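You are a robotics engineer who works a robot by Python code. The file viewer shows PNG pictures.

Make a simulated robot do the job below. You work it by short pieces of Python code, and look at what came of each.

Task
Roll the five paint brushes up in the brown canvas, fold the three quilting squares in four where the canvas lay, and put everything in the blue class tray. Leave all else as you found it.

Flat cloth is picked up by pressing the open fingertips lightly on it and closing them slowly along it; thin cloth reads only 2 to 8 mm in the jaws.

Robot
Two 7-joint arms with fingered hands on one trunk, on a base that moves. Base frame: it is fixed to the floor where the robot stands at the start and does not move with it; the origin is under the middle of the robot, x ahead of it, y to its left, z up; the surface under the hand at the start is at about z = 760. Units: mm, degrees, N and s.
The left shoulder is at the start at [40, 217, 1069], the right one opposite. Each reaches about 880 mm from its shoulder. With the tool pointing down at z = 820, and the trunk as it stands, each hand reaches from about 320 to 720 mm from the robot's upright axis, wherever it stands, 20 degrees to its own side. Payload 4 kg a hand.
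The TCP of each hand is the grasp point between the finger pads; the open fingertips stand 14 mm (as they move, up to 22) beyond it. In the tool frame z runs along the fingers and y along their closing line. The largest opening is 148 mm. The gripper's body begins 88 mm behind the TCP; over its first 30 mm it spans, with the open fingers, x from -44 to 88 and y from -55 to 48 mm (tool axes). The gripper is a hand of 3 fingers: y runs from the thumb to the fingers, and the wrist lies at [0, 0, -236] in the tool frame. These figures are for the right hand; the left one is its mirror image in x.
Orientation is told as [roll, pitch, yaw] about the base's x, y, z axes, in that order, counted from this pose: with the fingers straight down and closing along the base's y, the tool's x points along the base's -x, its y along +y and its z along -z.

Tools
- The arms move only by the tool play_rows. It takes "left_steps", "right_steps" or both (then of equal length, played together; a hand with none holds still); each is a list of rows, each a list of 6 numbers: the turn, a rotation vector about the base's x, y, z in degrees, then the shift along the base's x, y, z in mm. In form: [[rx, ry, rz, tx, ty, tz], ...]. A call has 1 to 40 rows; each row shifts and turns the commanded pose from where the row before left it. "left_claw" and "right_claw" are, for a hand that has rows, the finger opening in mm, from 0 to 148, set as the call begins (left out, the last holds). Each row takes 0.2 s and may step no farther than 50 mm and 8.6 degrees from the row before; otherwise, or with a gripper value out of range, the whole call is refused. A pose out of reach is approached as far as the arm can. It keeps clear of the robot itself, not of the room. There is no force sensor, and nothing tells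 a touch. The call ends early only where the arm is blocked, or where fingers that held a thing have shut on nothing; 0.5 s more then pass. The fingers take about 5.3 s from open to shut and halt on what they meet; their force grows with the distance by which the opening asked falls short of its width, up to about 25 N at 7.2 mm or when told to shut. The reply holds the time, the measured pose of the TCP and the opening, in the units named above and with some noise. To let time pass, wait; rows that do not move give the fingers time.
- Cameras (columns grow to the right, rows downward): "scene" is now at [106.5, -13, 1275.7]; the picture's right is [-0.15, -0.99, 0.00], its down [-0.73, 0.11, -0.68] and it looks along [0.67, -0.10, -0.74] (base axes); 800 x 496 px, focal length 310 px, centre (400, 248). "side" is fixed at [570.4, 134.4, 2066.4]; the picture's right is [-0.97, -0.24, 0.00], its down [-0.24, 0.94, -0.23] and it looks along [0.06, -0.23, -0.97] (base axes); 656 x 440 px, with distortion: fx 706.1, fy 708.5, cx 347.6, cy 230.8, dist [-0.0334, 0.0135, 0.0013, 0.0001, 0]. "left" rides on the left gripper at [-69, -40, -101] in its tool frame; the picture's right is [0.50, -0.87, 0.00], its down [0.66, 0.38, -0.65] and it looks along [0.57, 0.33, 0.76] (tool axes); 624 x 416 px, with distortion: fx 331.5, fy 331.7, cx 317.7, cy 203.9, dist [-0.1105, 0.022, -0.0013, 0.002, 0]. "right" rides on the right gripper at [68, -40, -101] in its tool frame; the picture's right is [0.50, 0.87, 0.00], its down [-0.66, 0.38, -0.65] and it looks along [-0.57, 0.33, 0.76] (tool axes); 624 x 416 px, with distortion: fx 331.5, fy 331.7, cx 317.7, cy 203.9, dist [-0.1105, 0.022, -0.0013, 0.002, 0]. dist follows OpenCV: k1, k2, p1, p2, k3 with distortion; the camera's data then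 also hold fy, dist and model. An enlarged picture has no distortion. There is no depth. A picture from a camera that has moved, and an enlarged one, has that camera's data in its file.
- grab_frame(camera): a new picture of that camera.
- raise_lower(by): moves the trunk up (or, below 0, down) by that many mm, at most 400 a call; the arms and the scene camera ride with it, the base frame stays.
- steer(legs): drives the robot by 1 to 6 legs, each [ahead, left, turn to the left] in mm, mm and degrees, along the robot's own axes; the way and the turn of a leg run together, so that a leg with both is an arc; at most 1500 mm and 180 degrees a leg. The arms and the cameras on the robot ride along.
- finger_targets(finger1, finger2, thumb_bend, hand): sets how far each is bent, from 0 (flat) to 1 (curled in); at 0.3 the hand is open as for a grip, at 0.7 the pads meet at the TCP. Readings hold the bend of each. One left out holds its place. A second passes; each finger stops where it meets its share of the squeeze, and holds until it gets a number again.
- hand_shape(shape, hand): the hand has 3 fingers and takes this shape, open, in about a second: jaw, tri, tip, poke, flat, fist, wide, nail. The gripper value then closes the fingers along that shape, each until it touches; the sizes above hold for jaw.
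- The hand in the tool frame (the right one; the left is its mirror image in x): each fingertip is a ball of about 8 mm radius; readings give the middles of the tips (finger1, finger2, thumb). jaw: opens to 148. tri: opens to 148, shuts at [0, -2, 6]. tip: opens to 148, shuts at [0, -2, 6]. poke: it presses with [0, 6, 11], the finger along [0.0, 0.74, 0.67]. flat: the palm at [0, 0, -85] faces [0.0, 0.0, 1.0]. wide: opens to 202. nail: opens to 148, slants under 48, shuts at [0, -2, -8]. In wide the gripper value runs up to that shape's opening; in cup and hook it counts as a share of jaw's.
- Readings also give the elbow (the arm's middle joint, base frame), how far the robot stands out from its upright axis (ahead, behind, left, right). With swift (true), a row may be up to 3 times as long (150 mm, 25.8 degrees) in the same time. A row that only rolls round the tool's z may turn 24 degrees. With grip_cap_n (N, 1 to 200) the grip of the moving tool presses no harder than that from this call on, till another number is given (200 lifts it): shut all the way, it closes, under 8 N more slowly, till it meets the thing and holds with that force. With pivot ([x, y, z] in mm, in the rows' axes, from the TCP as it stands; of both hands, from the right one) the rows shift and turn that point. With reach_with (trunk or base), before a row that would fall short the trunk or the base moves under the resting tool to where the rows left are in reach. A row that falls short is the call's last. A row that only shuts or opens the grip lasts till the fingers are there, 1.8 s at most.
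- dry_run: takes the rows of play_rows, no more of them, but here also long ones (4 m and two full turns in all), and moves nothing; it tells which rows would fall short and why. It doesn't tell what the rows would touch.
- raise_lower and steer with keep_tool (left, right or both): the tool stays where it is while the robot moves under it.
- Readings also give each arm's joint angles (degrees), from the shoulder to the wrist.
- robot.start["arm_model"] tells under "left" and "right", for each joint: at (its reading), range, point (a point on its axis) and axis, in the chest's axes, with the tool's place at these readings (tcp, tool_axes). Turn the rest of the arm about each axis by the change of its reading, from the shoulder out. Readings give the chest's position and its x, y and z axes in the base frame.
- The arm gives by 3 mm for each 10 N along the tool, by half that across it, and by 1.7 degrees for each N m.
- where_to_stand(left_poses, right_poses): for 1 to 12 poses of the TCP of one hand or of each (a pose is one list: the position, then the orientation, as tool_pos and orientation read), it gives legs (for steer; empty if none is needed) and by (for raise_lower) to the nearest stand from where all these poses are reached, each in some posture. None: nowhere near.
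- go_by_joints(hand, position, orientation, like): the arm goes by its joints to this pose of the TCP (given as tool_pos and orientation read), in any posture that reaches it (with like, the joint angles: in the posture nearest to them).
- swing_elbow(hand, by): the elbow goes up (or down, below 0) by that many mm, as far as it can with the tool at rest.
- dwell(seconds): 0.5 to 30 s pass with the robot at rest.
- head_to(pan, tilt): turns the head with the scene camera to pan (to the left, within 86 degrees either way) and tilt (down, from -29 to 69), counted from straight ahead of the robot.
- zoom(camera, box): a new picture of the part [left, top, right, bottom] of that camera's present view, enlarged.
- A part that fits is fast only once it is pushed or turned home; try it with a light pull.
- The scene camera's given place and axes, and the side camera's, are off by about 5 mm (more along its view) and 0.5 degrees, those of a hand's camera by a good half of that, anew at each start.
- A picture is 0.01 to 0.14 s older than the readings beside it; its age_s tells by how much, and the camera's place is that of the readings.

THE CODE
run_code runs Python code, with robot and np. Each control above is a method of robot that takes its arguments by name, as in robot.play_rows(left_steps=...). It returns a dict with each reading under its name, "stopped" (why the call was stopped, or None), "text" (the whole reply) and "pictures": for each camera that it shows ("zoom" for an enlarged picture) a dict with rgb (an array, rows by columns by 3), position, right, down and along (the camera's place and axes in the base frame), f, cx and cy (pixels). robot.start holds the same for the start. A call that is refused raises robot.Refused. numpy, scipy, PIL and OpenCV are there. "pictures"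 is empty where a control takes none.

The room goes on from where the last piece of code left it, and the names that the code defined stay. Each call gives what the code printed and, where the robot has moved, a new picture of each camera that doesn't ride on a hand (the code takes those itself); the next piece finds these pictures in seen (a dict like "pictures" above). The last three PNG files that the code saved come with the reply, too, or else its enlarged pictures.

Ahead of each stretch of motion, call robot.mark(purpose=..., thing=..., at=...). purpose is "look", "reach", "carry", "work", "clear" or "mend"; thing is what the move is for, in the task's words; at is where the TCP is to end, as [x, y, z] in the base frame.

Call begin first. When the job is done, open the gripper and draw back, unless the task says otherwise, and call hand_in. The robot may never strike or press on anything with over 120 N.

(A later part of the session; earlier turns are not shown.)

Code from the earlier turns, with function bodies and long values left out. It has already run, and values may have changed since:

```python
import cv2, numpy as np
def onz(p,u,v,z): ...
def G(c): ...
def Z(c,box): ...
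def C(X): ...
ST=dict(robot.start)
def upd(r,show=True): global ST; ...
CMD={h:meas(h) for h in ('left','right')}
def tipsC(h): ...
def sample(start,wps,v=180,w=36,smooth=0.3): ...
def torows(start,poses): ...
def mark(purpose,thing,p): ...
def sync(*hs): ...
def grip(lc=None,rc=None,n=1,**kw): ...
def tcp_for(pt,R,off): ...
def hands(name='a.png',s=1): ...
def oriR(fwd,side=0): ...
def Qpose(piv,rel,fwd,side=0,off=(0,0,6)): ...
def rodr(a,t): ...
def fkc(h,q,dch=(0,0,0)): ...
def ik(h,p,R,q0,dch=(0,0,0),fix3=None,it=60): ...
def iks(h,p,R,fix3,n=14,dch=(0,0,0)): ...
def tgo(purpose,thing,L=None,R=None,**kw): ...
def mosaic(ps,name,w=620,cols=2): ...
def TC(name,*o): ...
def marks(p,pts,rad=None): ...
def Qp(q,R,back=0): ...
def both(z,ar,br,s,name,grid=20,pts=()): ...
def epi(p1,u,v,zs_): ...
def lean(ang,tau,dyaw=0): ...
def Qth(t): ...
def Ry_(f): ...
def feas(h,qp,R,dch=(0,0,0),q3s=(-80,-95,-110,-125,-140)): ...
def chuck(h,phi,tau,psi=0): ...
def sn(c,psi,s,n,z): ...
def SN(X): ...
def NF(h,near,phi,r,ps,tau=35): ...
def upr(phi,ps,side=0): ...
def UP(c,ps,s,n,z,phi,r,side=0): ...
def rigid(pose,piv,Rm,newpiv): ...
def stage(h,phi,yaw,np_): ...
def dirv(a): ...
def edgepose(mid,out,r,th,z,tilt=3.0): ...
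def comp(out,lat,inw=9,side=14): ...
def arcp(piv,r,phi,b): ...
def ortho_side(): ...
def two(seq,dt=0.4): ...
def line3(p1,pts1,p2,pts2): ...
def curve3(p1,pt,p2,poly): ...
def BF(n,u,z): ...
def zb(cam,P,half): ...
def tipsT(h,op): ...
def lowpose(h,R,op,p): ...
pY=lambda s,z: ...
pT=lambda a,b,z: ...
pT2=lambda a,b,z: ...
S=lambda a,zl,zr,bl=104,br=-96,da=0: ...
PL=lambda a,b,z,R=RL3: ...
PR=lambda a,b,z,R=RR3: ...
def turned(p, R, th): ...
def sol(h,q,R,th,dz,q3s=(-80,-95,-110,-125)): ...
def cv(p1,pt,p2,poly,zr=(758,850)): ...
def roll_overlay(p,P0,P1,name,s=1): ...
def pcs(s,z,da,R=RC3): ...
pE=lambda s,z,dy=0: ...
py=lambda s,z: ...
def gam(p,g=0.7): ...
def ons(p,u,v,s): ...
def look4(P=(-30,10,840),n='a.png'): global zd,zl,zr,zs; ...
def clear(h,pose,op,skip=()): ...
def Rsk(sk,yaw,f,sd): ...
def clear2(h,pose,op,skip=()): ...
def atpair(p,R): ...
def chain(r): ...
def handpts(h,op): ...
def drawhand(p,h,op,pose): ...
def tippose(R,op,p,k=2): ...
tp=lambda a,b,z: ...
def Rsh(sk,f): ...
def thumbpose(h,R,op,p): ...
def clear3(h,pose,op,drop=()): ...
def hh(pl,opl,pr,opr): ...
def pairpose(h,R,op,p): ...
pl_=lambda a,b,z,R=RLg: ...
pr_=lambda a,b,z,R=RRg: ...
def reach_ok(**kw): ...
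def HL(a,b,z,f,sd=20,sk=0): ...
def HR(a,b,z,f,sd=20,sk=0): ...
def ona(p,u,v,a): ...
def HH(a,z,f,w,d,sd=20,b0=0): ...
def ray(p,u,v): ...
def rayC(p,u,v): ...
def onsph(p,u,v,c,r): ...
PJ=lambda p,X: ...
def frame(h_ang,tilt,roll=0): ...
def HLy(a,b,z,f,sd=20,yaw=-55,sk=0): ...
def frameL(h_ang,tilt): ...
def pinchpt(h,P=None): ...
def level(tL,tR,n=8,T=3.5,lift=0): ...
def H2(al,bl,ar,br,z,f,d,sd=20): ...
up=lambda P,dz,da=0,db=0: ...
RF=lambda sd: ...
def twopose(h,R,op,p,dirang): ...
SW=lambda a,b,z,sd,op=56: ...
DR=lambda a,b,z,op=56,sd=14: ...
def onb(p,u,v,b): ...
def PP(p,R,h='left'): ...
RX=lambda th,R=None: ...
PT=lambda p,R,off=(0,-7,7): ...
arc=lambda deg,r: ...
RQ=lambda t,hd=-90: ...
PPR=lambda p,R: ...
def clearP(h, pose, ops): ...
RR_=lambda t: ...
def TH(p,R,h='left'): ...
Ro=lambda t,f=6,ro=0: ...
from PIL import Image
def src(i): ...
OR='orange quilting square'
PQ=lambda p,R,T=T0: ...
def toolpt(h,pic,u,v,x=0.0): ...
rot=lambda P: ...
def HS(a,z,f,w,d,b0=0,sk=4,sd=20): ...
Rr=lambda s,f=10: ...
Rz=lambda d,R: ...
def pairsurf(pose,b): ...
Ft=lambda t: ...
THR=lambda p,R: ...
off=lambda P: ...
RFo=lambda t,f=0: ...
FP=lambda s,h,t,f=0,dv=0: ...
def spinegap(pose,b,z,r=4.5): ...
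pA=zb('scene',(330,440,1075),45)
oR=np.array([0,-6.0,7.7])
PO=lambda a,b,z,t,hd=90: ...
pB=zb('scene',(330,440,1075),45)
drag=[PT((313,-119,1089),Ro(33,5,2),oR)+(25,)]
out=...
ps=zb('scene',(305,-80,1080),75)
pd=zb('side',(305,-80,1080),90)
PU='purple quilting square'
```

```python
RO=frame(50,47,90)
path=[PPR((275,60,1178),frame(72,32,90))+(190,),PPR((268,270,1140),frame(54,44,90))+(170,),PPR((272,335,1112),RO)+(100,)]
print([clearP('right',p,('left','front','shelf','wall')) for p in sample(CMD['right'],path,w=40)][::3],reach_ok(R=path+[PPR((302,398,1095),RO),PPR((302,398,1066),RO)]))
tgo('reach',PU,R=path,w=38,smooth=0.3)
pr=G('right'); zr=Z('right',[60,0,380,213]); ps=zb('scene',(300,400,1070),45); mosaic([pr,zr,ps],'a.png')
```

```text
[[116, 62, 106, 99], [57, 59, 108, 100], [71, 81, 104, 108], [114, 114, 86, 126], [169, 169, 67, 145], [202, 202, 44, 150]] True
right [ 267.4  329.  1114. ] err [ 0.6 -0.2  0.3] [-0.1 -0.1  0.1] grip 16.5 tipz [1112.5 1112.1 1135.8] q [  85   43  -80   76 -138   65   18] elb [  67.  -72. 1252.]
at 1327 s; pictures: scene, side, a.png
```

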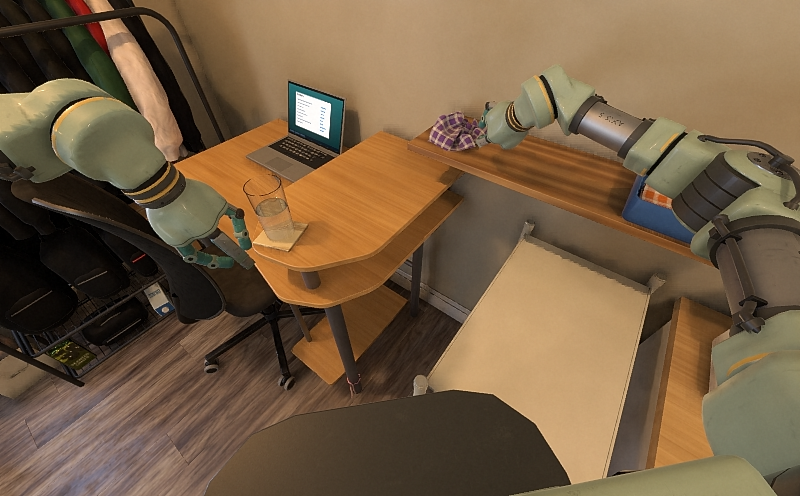

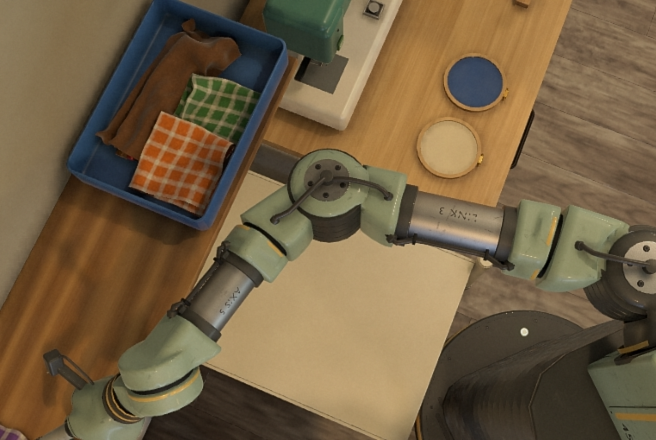

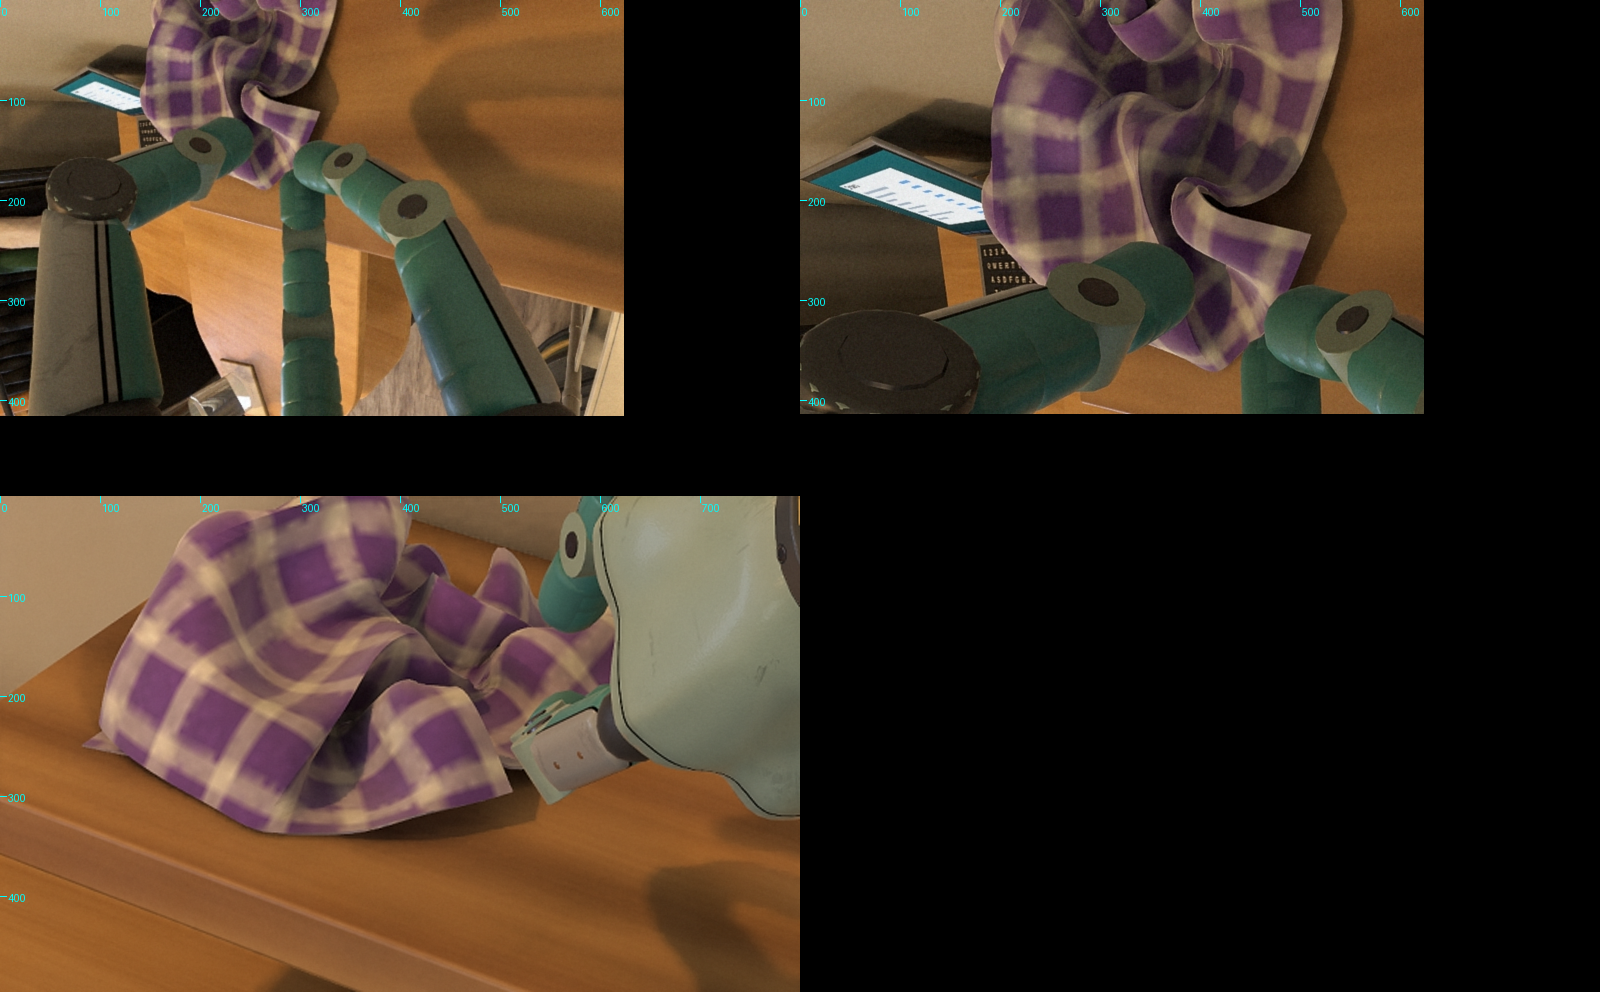

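```python
Kp=TC('corner',(zr,511,235),(ps,512,296))
q1=TC('right edge top',(zr,402,190),(ps,462,192))
TC('cross1',(zr,475,287),(ps,432,298))
TC('cross2',(zr,440,325),(ps,355,322))
TC('cross3',(zr,392,235),(ps,398,240))
TC('cross4',(zr,405,212),(ps,455,204))
TC('bend',(zr,417,371),(ps,272,336))
z2=Z('right',[220,60,340,190]); Image.fromarray(z2['rgb']).resize((z2['rgb'].shape[1]*2,z2['rgb'].shape[0]*2),Image.LANCZOS).save('a.png')
```

```text
corner [ 300.9  366.5 1068.2] [0.9, 0.9]
right edge top [ 314.1  393.6 1086.8] [1.3, 1.3]
cross1 [ 285.1  383.2 1067.9] [0.1, 0.1]
cross2 [ 270.9  401.3 1063. ] [2.5, 2.5]
cross3 [ 301.2  407.1 1076. ] [4.4, 4.4]
cross4 [ 307.6  392.5 1086.4] [1.6, 1.6]
bend [ 252.   417.5 1061. ] [2.0, 2.0]
at 1327 s; pictures: a.png
```

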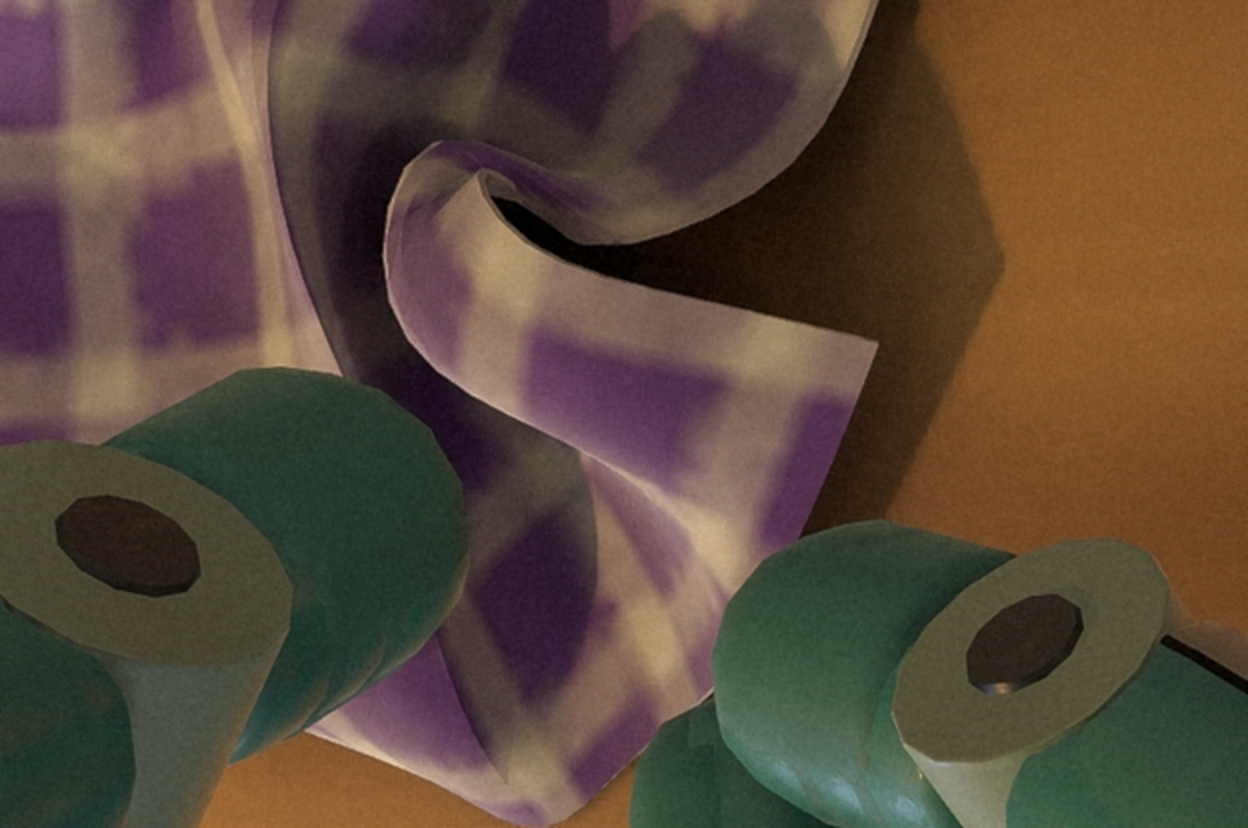

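```python
T0=np.array(ST['right_fingertips'])[:2].mean(0); print(T0)
dr=[PQ((296,350,1066.9),frame(42,46,90),T0),PQ((281,305,1066.9),frame(22,46,90),T0),PQ((252,281,1066.9),frame(6,46,90),T0),PQ((234,275,1066.9),frame(2,46,90),T0)]
path=[PQ((290,392,1104),RO,T0)+(90,),PQ((292,396,1078),RO,T0)+(55,),PQ((292,396,1066.6),RO,T0)+(20,)]
print(reach_ok(R=path+dr+[PQ((190,262,1088),frame(8,48,90),T0)]))
tgo('reach',PU,R=path,smooth=0.25)
print(tipsC('right'))
mosaic([G('right'),Z('right',[200,60,440,260]),zb('scene',(300,400,1070),45)],'a.png')
```

```text
[ 0.2 -4.   6.8]
True
right [ 287.5  390.3 1069.3] err [0.6 0.1 1. ] [ 0.  -0.1  0.1] grip 15.9 tipz [1067.9 1067.6 1091.1] q [  82   31  -78   55 -134   56   11] elb [  47.    4. 1229.]
[[ 296.4  393.4 1067.9]
 [ 289.2  399.2 1067.6]
 [ 306.2  411.4 1091.1]]
at 1329 s; pictures: scene, side, a.png
```

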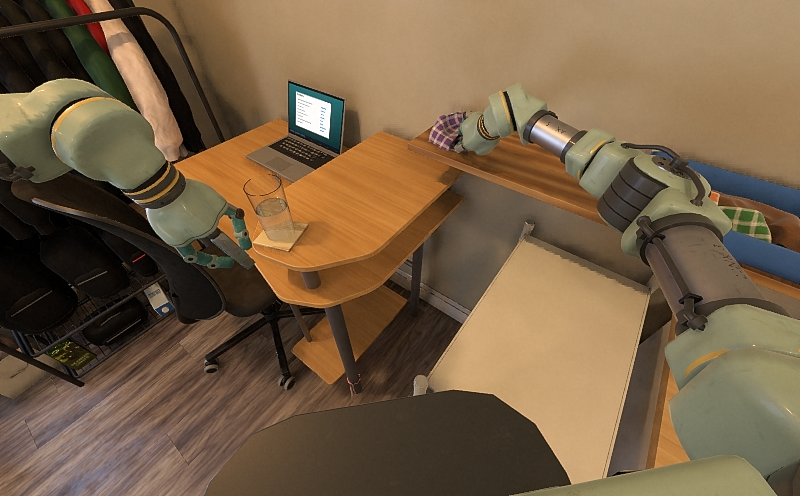

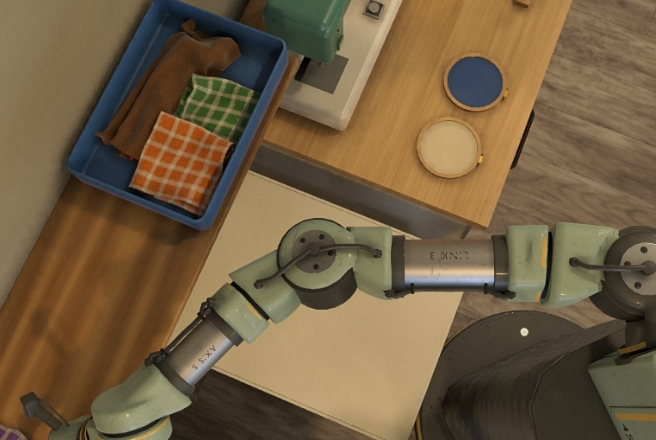

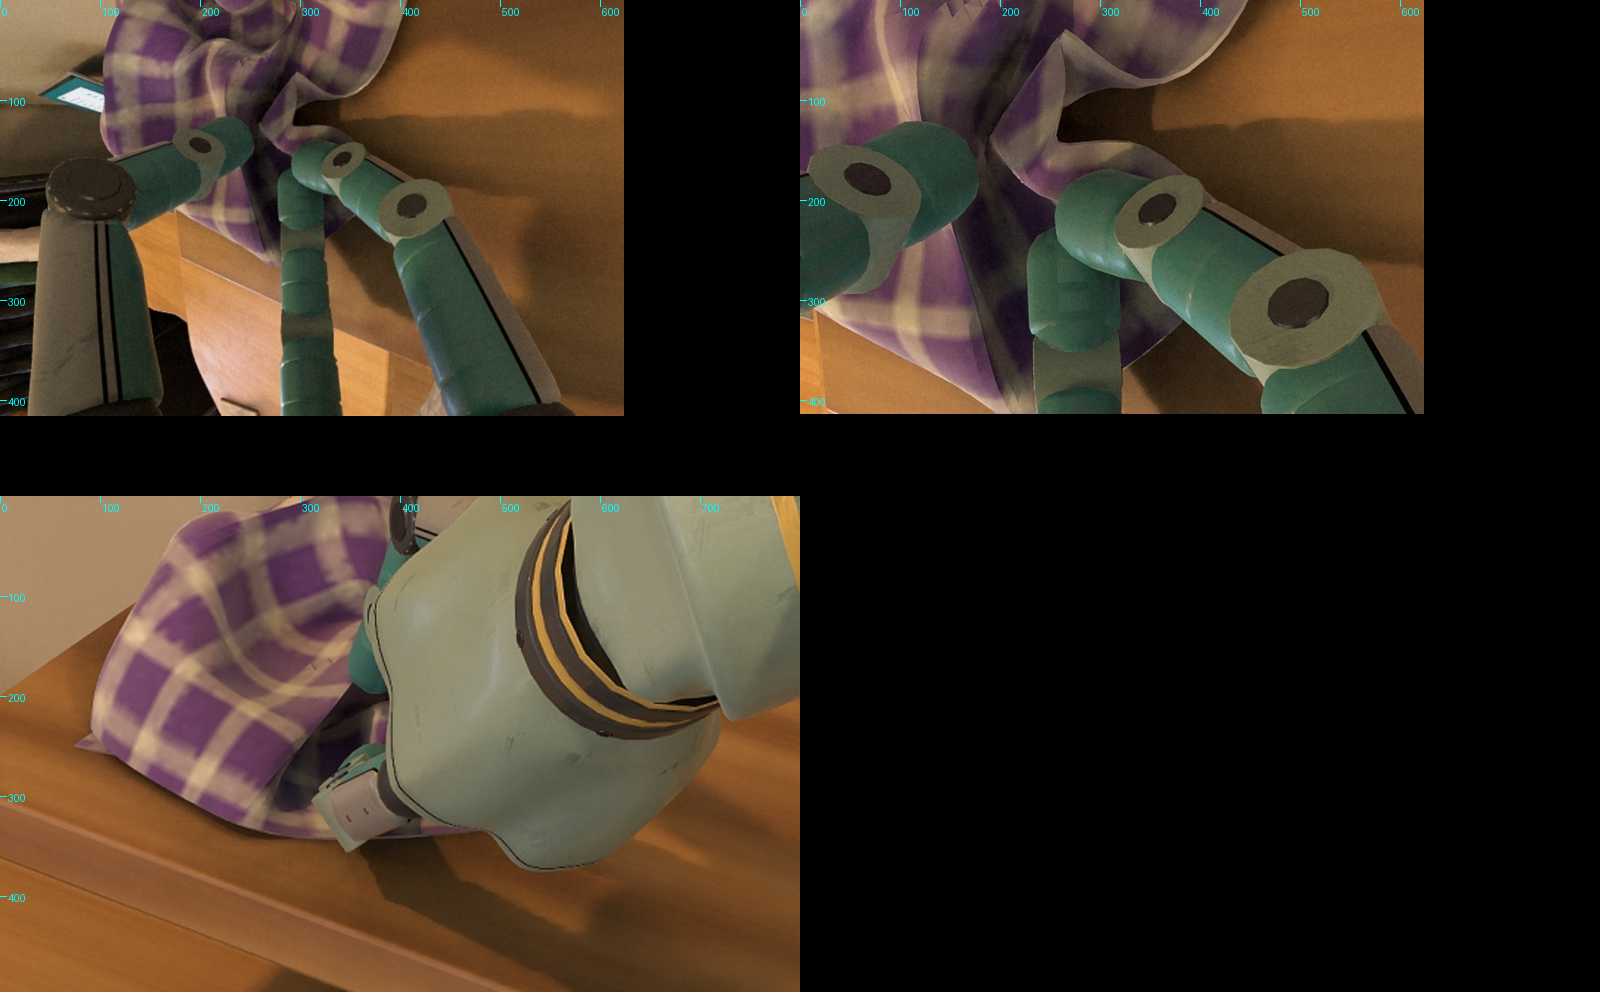

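```python
dr=[PQ((296,350,1066.7),frame(42,46,90),T0)+(60,),PQ((283,305,1066.7),frame(22,46,90),T0)+(60,),PQ((256,280,1066.7),frame(6,46,90),T0)+(55,)]
tgo('work',PU,R=dr,smooth=0.3,w=28)
print(tipsC('right'))
pr=G('right'); pd=zb('side',(256,280,1060),75); mosaic([pr,Z('right',[200,60,440,300]),zb('scene',(280,330,1070),60),pd],'a.png')
```

```text
right [ 248.6  279.6 1068.7] err [0.3 0.2 0.2] [-0.1 -0.1 -0.2] grip 14.8 tipz [1068.3 1068.5 1090. ] q [  99   33 -113   81 -154   90   73] elb [  52.  -10. 1310.]
[[ 257.6  275.2 1068.3]
 [ 257.   285.8 1068.5]
 [ 277.1  281.7 1090. ]]
at 1333 s; pictures: scene, side, a.png
```

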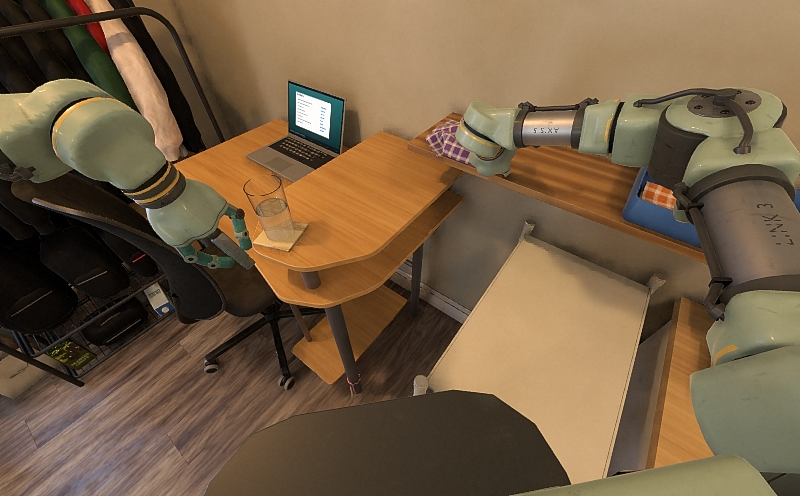

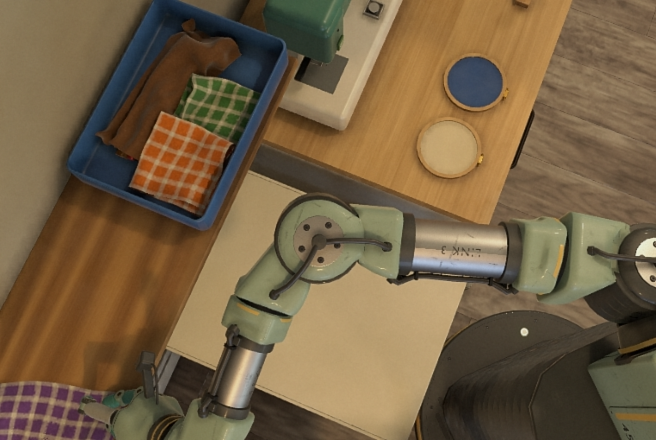

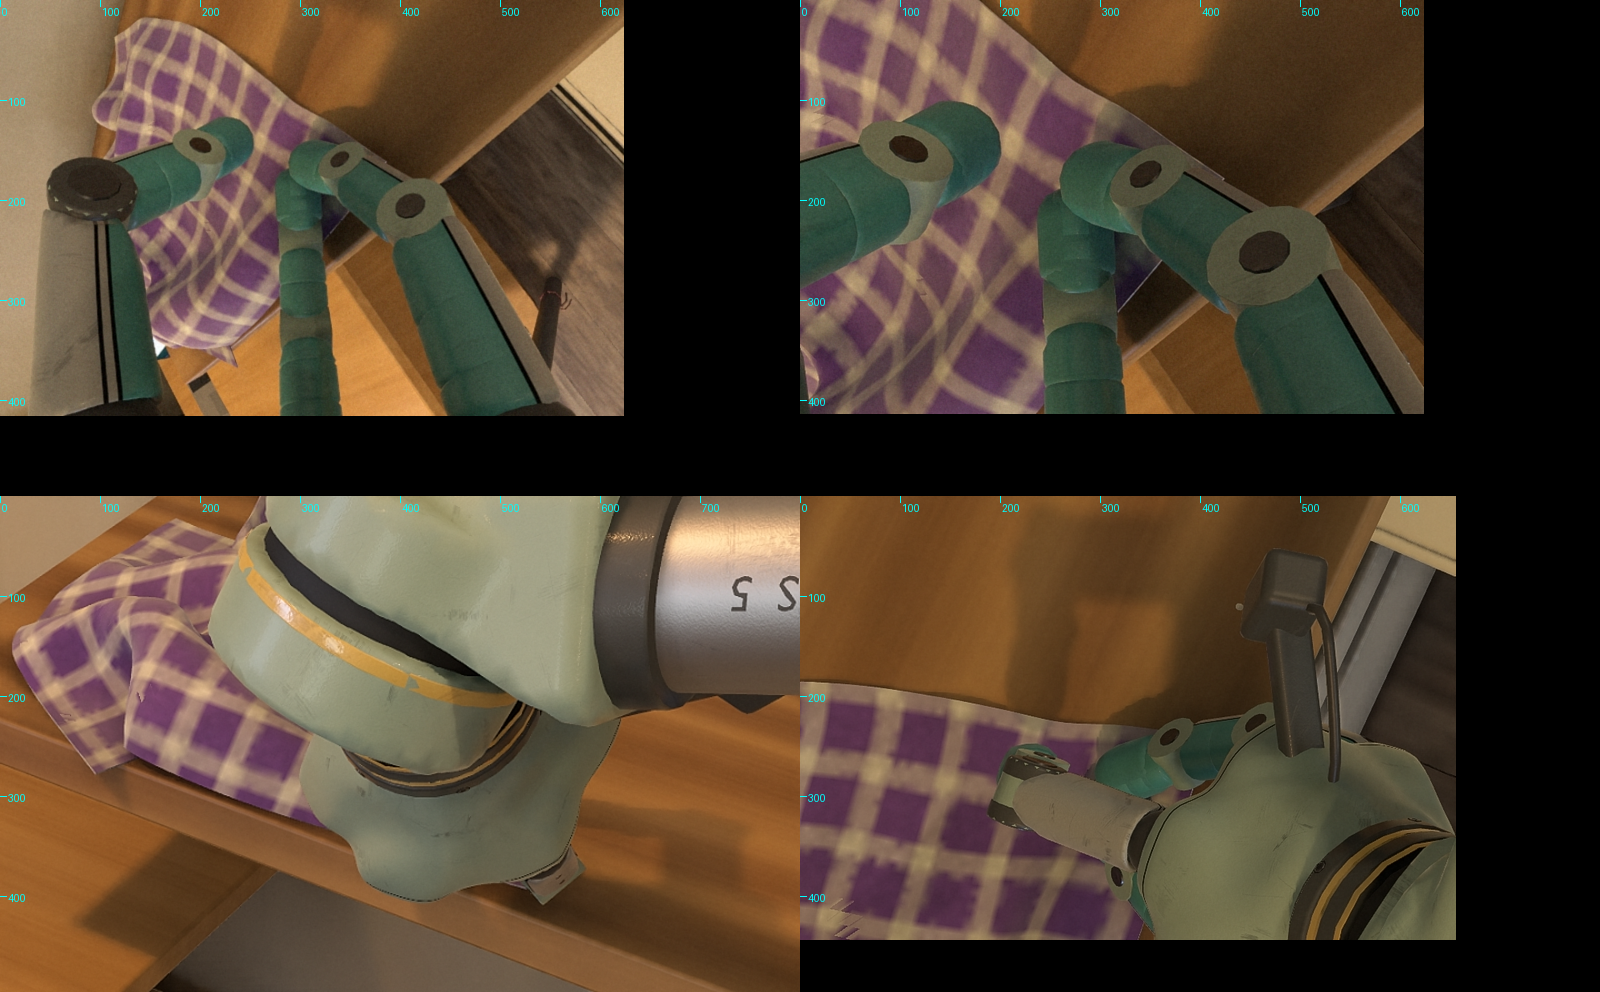

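```python
print([C(onz(pr,u,v,1060)).round() for u,v in [(385,160),(350,131),(295,96),(352,200),(330,223),(275,305),(236,367)]])
for he,ti in ((-20,46),(-20,40),(-12,40),(-5,46)):
    dr=[PQ((234,277,1066.7),frame(he,ti,90),T0)+(35,),('wait',0.15),PQ((232,276,1084),frame(he,ti,90),T0)+(50,),PQ((186,258,1090),frame(22,46,90),T0)+(85,)]
    ok=reach_ok(R=dr,w=30); print(he,ti,ok)
    if ok: break
tgo('work',PU,R=dr,smooth=0.15,w=30)
pr=G('right'); zr=Z('right',[130,40,430,240]); ps=zb('scene',(230,330,1060),60); pd=zb('side',(230,260,1060),60); mosaic([pr,zr,ps,pd],'a.png')
```

```text
[array([ 243.,  256., 1060.]), array([ 261.,  259., 1060.]), array([ 290.,  269., 1060.]), array([ 241.,  277., 1060.]), array([ 240.,  292., 1060.]), array([ 229.,  353., 1060.]), array([ 213.,  424., 1060.])]
-20 46 True
right [ 180.1  254.8 1090.9] err [ 1.3 -0.5 -0.9] [-0.2  0.   0.1] grip 14.8 tipz [1090.5 1090.7 1112.1] q [ 107   42 -118  106 -156   86   74] elb [  62.  -75. 1342.]
at 1337 s; pictures: scene, side, a.png
```

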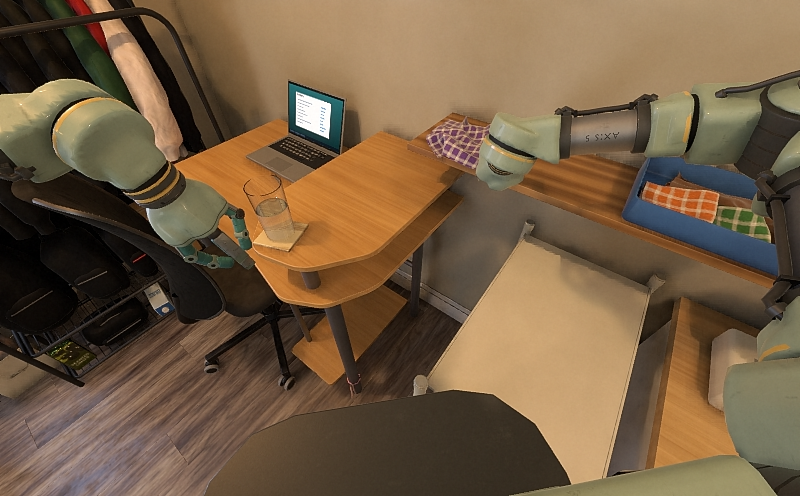

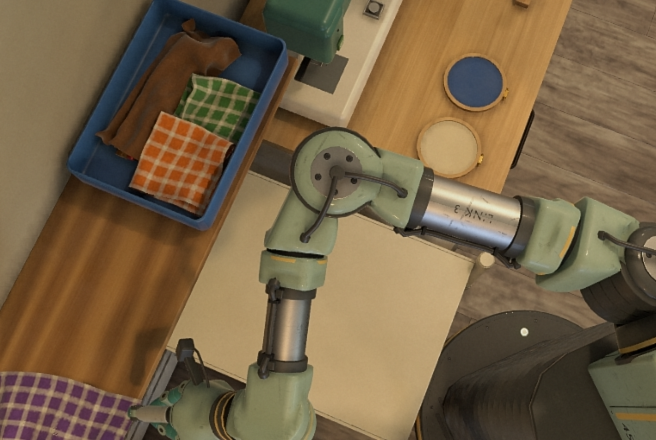

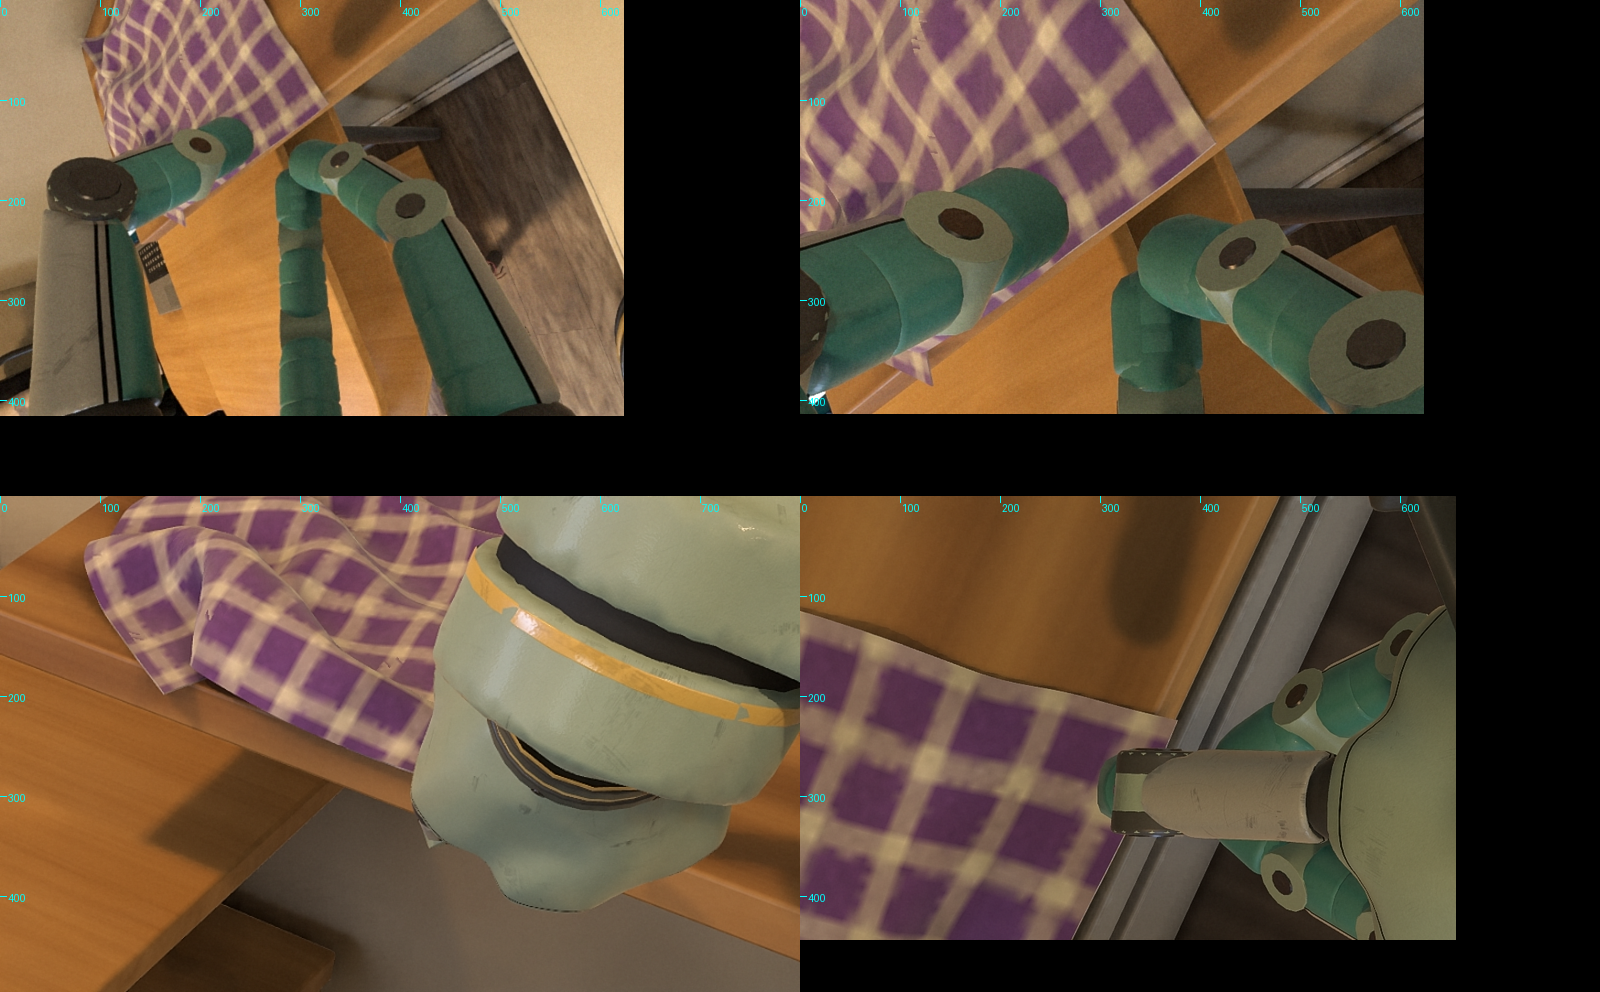

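```python
print(TC('corner',(zr,415,144),(pd,376,224)),[C(onz(pd,u,v,1059)).round() for u,v in [(0,115),(200,182),(324,340),(272,440)]])
T0=np.array(ST['right_fingertips'])[:2].mean(0); print(T0); RO=frame(15,47,90)
path=[PQ((252,272,1086),RO,T0)+(90,),PQ((260,274,1074),RO,T0)+(45,),PQ((260,274,1067.4),RO,T0)+(20,),('wait',0.15),PQ((235,274,1067.4),RO,T0)+(35,),('wait',0.15),PQ((233,274,1084),RO,T0)+(50,),PQ((178,258,1085),frame(18,48,90),T0)+(85,)]
tgo('mend',PU,R=path,smooth=0.15,w=30)
pr=G('right'); zr=Z('right',[130,40,430,240]); ps=zb('scene',(230,330,1060),60); pd=zb('side',(215,255,1060),60); mosaic([pr,zr,ps,pd],'a.png')
```

```text
corner [ 218.6  252.2 1066.3] [0.6, 0.6]
[ 218.6  252.2 1066.3] [array([ 323.,  266., 1059.]), array([ 267.,  261., 1059.]), array([ 220.,  284., 1059.]), array([ 221.,  311., 1059.])]
[ 0.  -5.8  6.5]
right [ 171.3  254.6 1084.5] err [ 1.6 -0.7 -0.5] [-0.   0.1 -0.3] grip 14.8 tipz [1084.4 1084.6 1106.7] q [ 106   40 -119  107 -160   92   80] elb [  59.  -59. 1341.]
at 1341 s; pictures: scene, side, a.png
```

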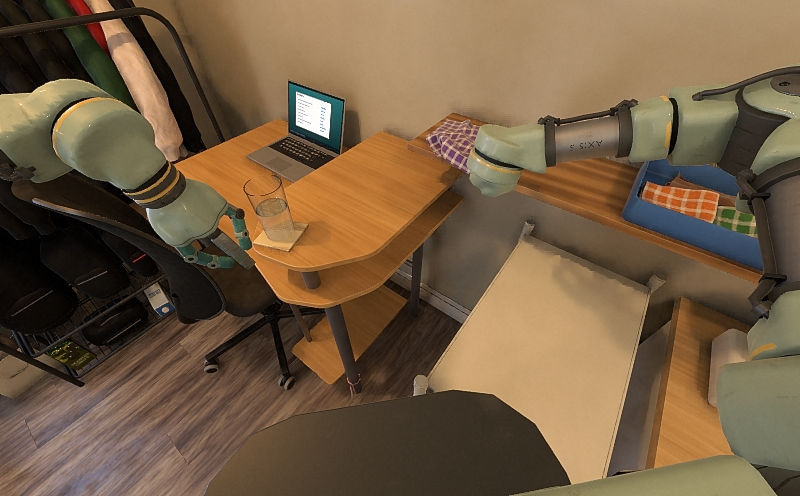

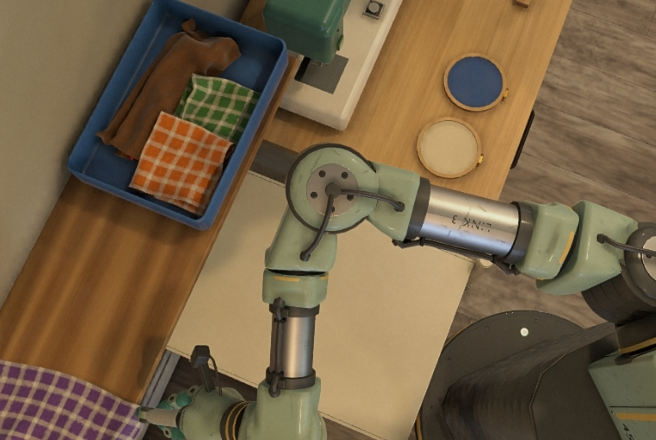

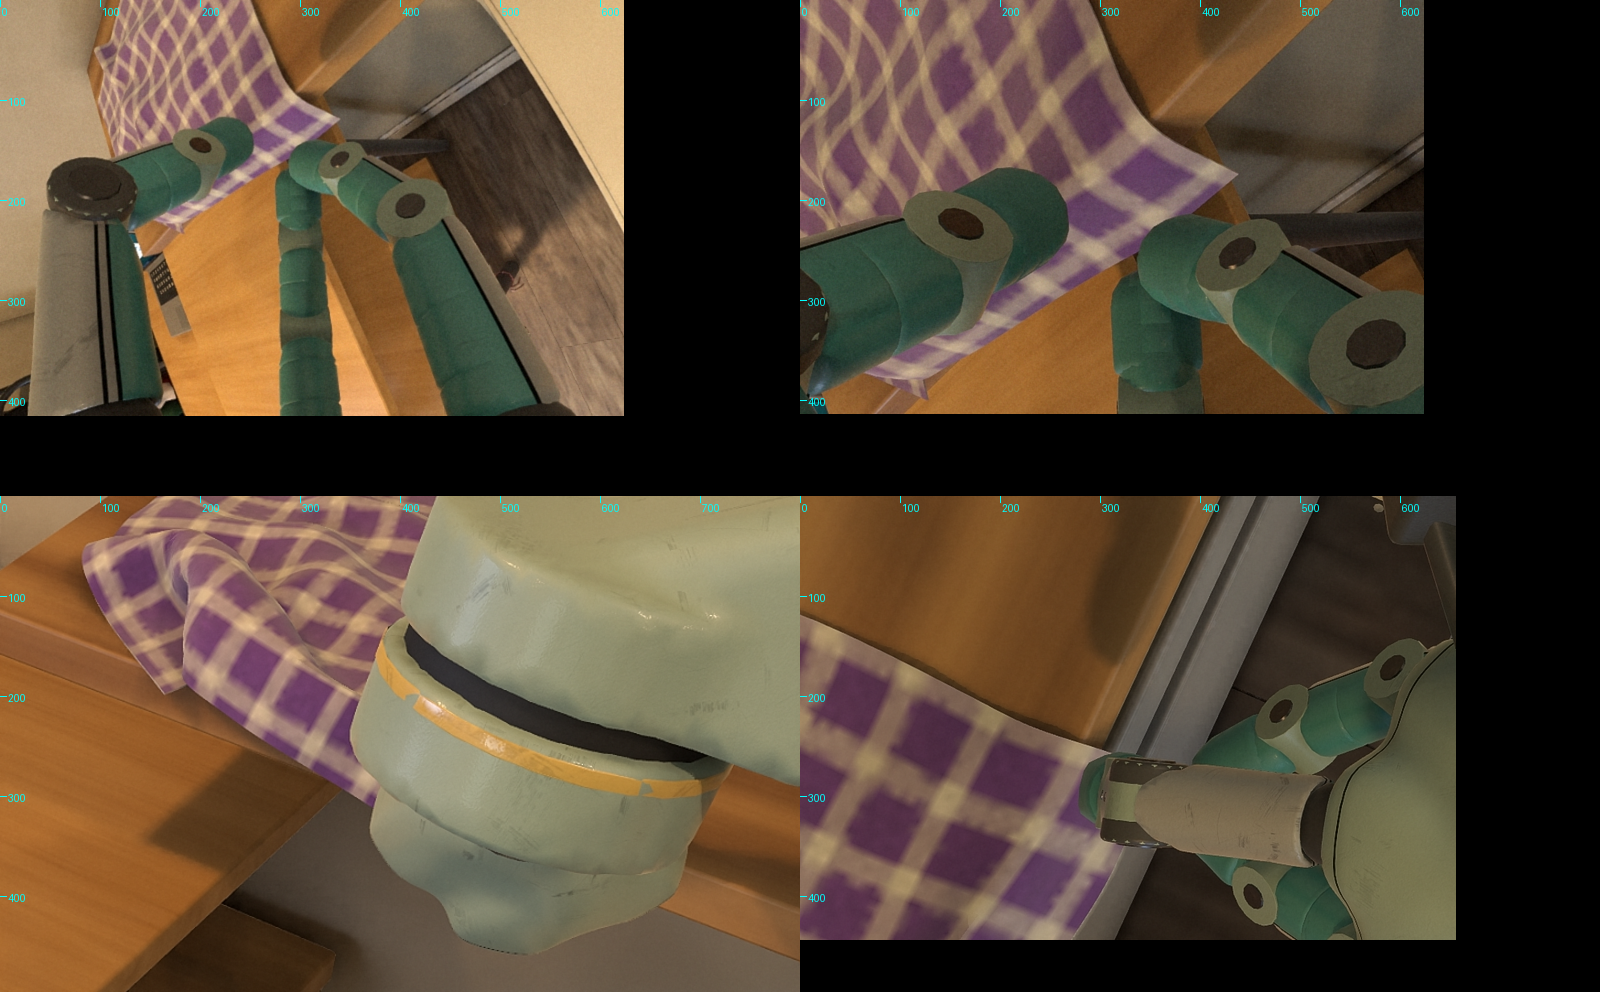

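```python
print(cv(zr,(438,175),pd,[(220,226),(305,256),(400,285)],zr=(1000,1080)))
print(cv(zr,(438,175),pd,[(275,440),(310,385),(328,348),(380,250)],zr=(1000,1080)))
for uv in [(345,250),(260,302),(200,338)]: print(cv(zr,uv,pd,[(240,500),(275,440),(310,385),(328,348),(380,250)],zr=(1000,1080)))
print([C(onz(pd,u,v,1059)).round() for u,v in [(0,118),(220,226),(305,256)]], C(onz(zr,350,122,1059)).round())
for z in (1035,1040,1045,1050,1055): print(C(onz(zr,438,175,z)).round(1))
```

```text
(np.float64(0.0), array([ 210.5,  261.7, 1037.8]))
(np.float64(0.0), array([ 205.7,  255. , 1049. ]))
(np.float64(0.0), array([ 212.2,  305.1, 1034.8]))
(np.float64(9.7), array([ 205.1,  320.9, 1061. ]))
(np.float64(49.8), array([ 199.9,  328.2, 1079.8]))
[array([ 308.,  261., 1059.]), array([ 244.,  263., 1059.]), array([ 220.,  261., 1059.])] [ 227.  265. 1059.]
[ 211.7  263.3 1035. ]
[ 209.6  260.3 1040. ]
[ 207.4  257.4 1045. ]
[ 205.2  254.4 1050. ]
[ 203.1  251.4 1055. ]
at 1341 s; pictures: none, as the robot has not moved
```

```python
mark('reach',PU,(208,274,1060))
upd(robot.finger_targets(finger1=0.68,finger2=0.68,thumb_bend=0.35,hand='right'),False); print(ST['right_fingertips'])
for he,ti in ((10,47),(14,46),(18,45),(22,44),(25,42)):
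    RS=frame(he,ti,90); da=-1.5-10.5*np.sin(np.radians(he))*0.7
    sc=[PPR((180,268,1050),RS)+(70,),PPR((186,272,1024),RS)+(55,),PPR((216+da,274,1023),RS)+(45,),PPR((212+da,274,1034),RS)+(22,),PPR((208.5+da,274,1047),RS)+(22,),PPR((209+da,274,1061),RS)+(22,),PPR((211+da,274,1067),RS)+(18,)]
    ok=reach_ok(R=sc); print(he,ti,ok)
    if ok: break
tgo('reach',PU,R=sc[:3],smooth=0.15); print(tipsC('right'))
pr=G('right'); zr=Z('right',[190,70,430,230]); pd=zb('side',(215,270,1050),45); mosaic([pr,zr,pd],'a.png')
```

```text
[[11.3, 6.7, 6.5], [-11.8, 6.8, 7.3], [-0.7, -67.5, 6.2]]
10 47 True
right [ 214.2  273.  1031.8] err [ 1.4 -0.7 -0.8] [-0.1 -0.   0.1] grip 68.9 tipz [1023.7 1023.6 1083.8] q [  98   34 -118   91 -158   88   82] elb [  56.  -19. 1304.]
[[ 216.2  263.3 1023.7]
 [ 212.4  283.2 1023.6]
 [ 270.6  283.4 1083.8]]
at 1345 s; pictures: scene, side, a.png
```

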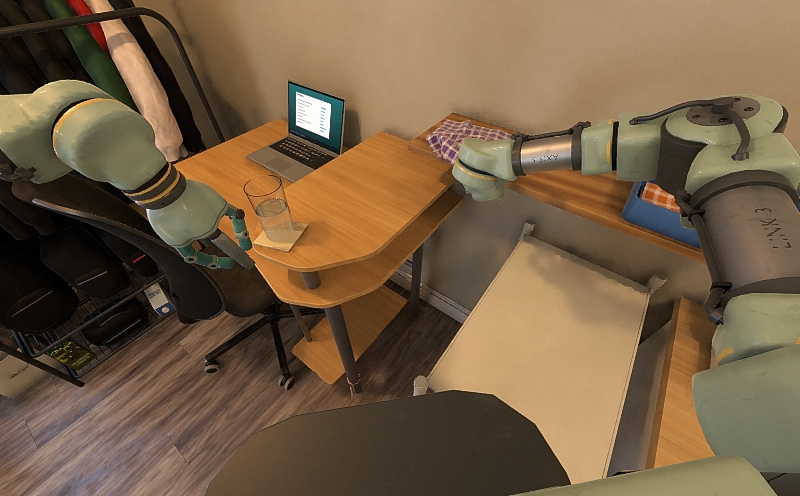

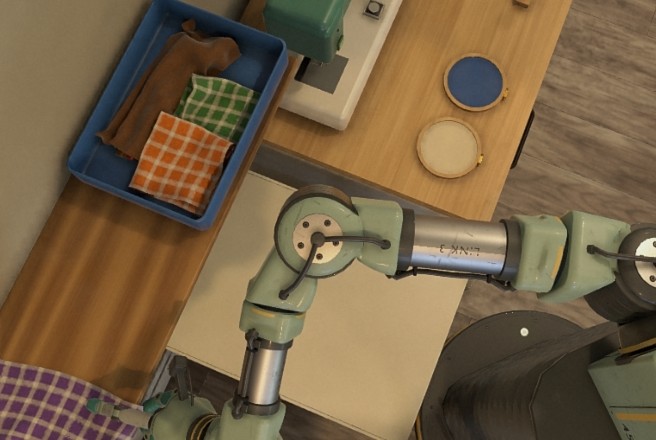

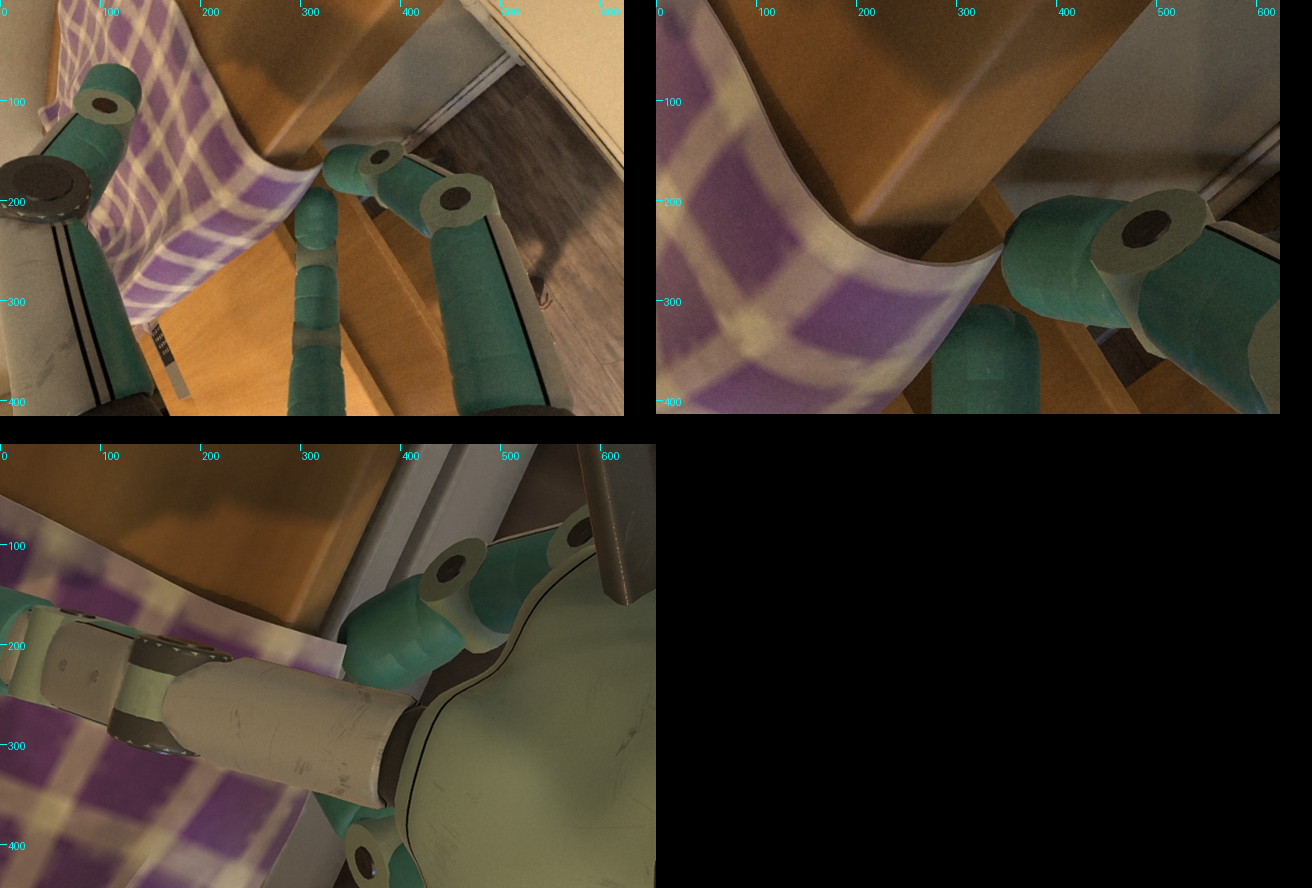

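```python
print(TC('corner',(zr,346,243),(pd,346,202)))
for uv in [(290,265),(220,252),(160,200),(100,90)]: print(cv(zr,uv,pd,[(0,52),(100,107),(200,155),(280,180),(346,202)],zr=(1000,1080)))
for uv in [(300,312),(260,368)]: print(cv(zr,uv,pd,[(346,202),(342,235),(310,348),(262,444)],zr=(1000,1080)))
mosaic([Z('right',[280,130,370,210])],'a.png',cols=1)
```

```text
corner [ 220.9  262.6 1036.1] [0.3, 0.3]
[ 220.9  262.6 1036.1]
(np.float64(0.3), array([ 218.1,  261. , 1051.5]))
(np.float64(0.0), array([ 220.7,  260.3, 1062.2]))
(np.float64(0.3), array([ 228.8,  260.7, 1066.2]))
(np.float64(0.6), array([ 246.9,  262.3, 1064.2]))
(np.float64(0.1), array([ 216.4,  271.4, 1042. ]))
(np.float64(0.0), array([ 214.1,  282.9, 1042.8]))
at 1345 s; pictures: a.png
```

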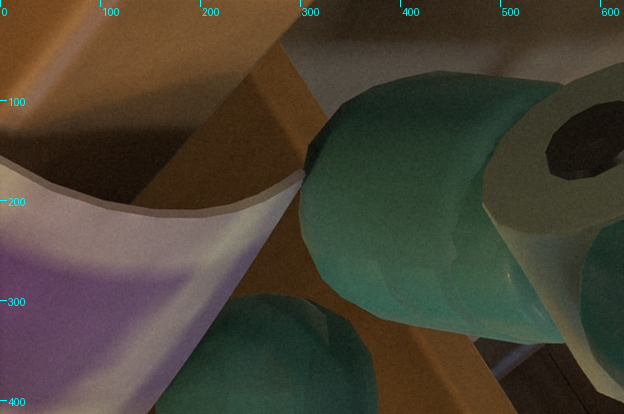

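```python
tgo('mend',PU,R=[PPR((215+da,275,1011),RS)+(25,),('wait',0.3)],smooth=0.15); print(tipsC('right'))
pr=G('right'); zr=Z('right',[190,70,430,250]); pd=zb('side',(215,270,1050),45); mosaic([pr,zr,pd],'a.png')
```

```text
right [ 213.1  274.2 1019.2] err [ 1.  -0.5  0. ] [-0.1 -0.  -0. ] grip 68.9 tipz [1011.1 1011.  1071.2] q [  97   34 -118   90 -159   88   83] elb [  55.  -16. 1295.]
[[ 215.1  264.5 1011.1]
 [ 211.3  284.4 1011. ]
 [ 269.5  284.6 1071.2]]
at 1346 s; pictures: scene, side, a.png
```

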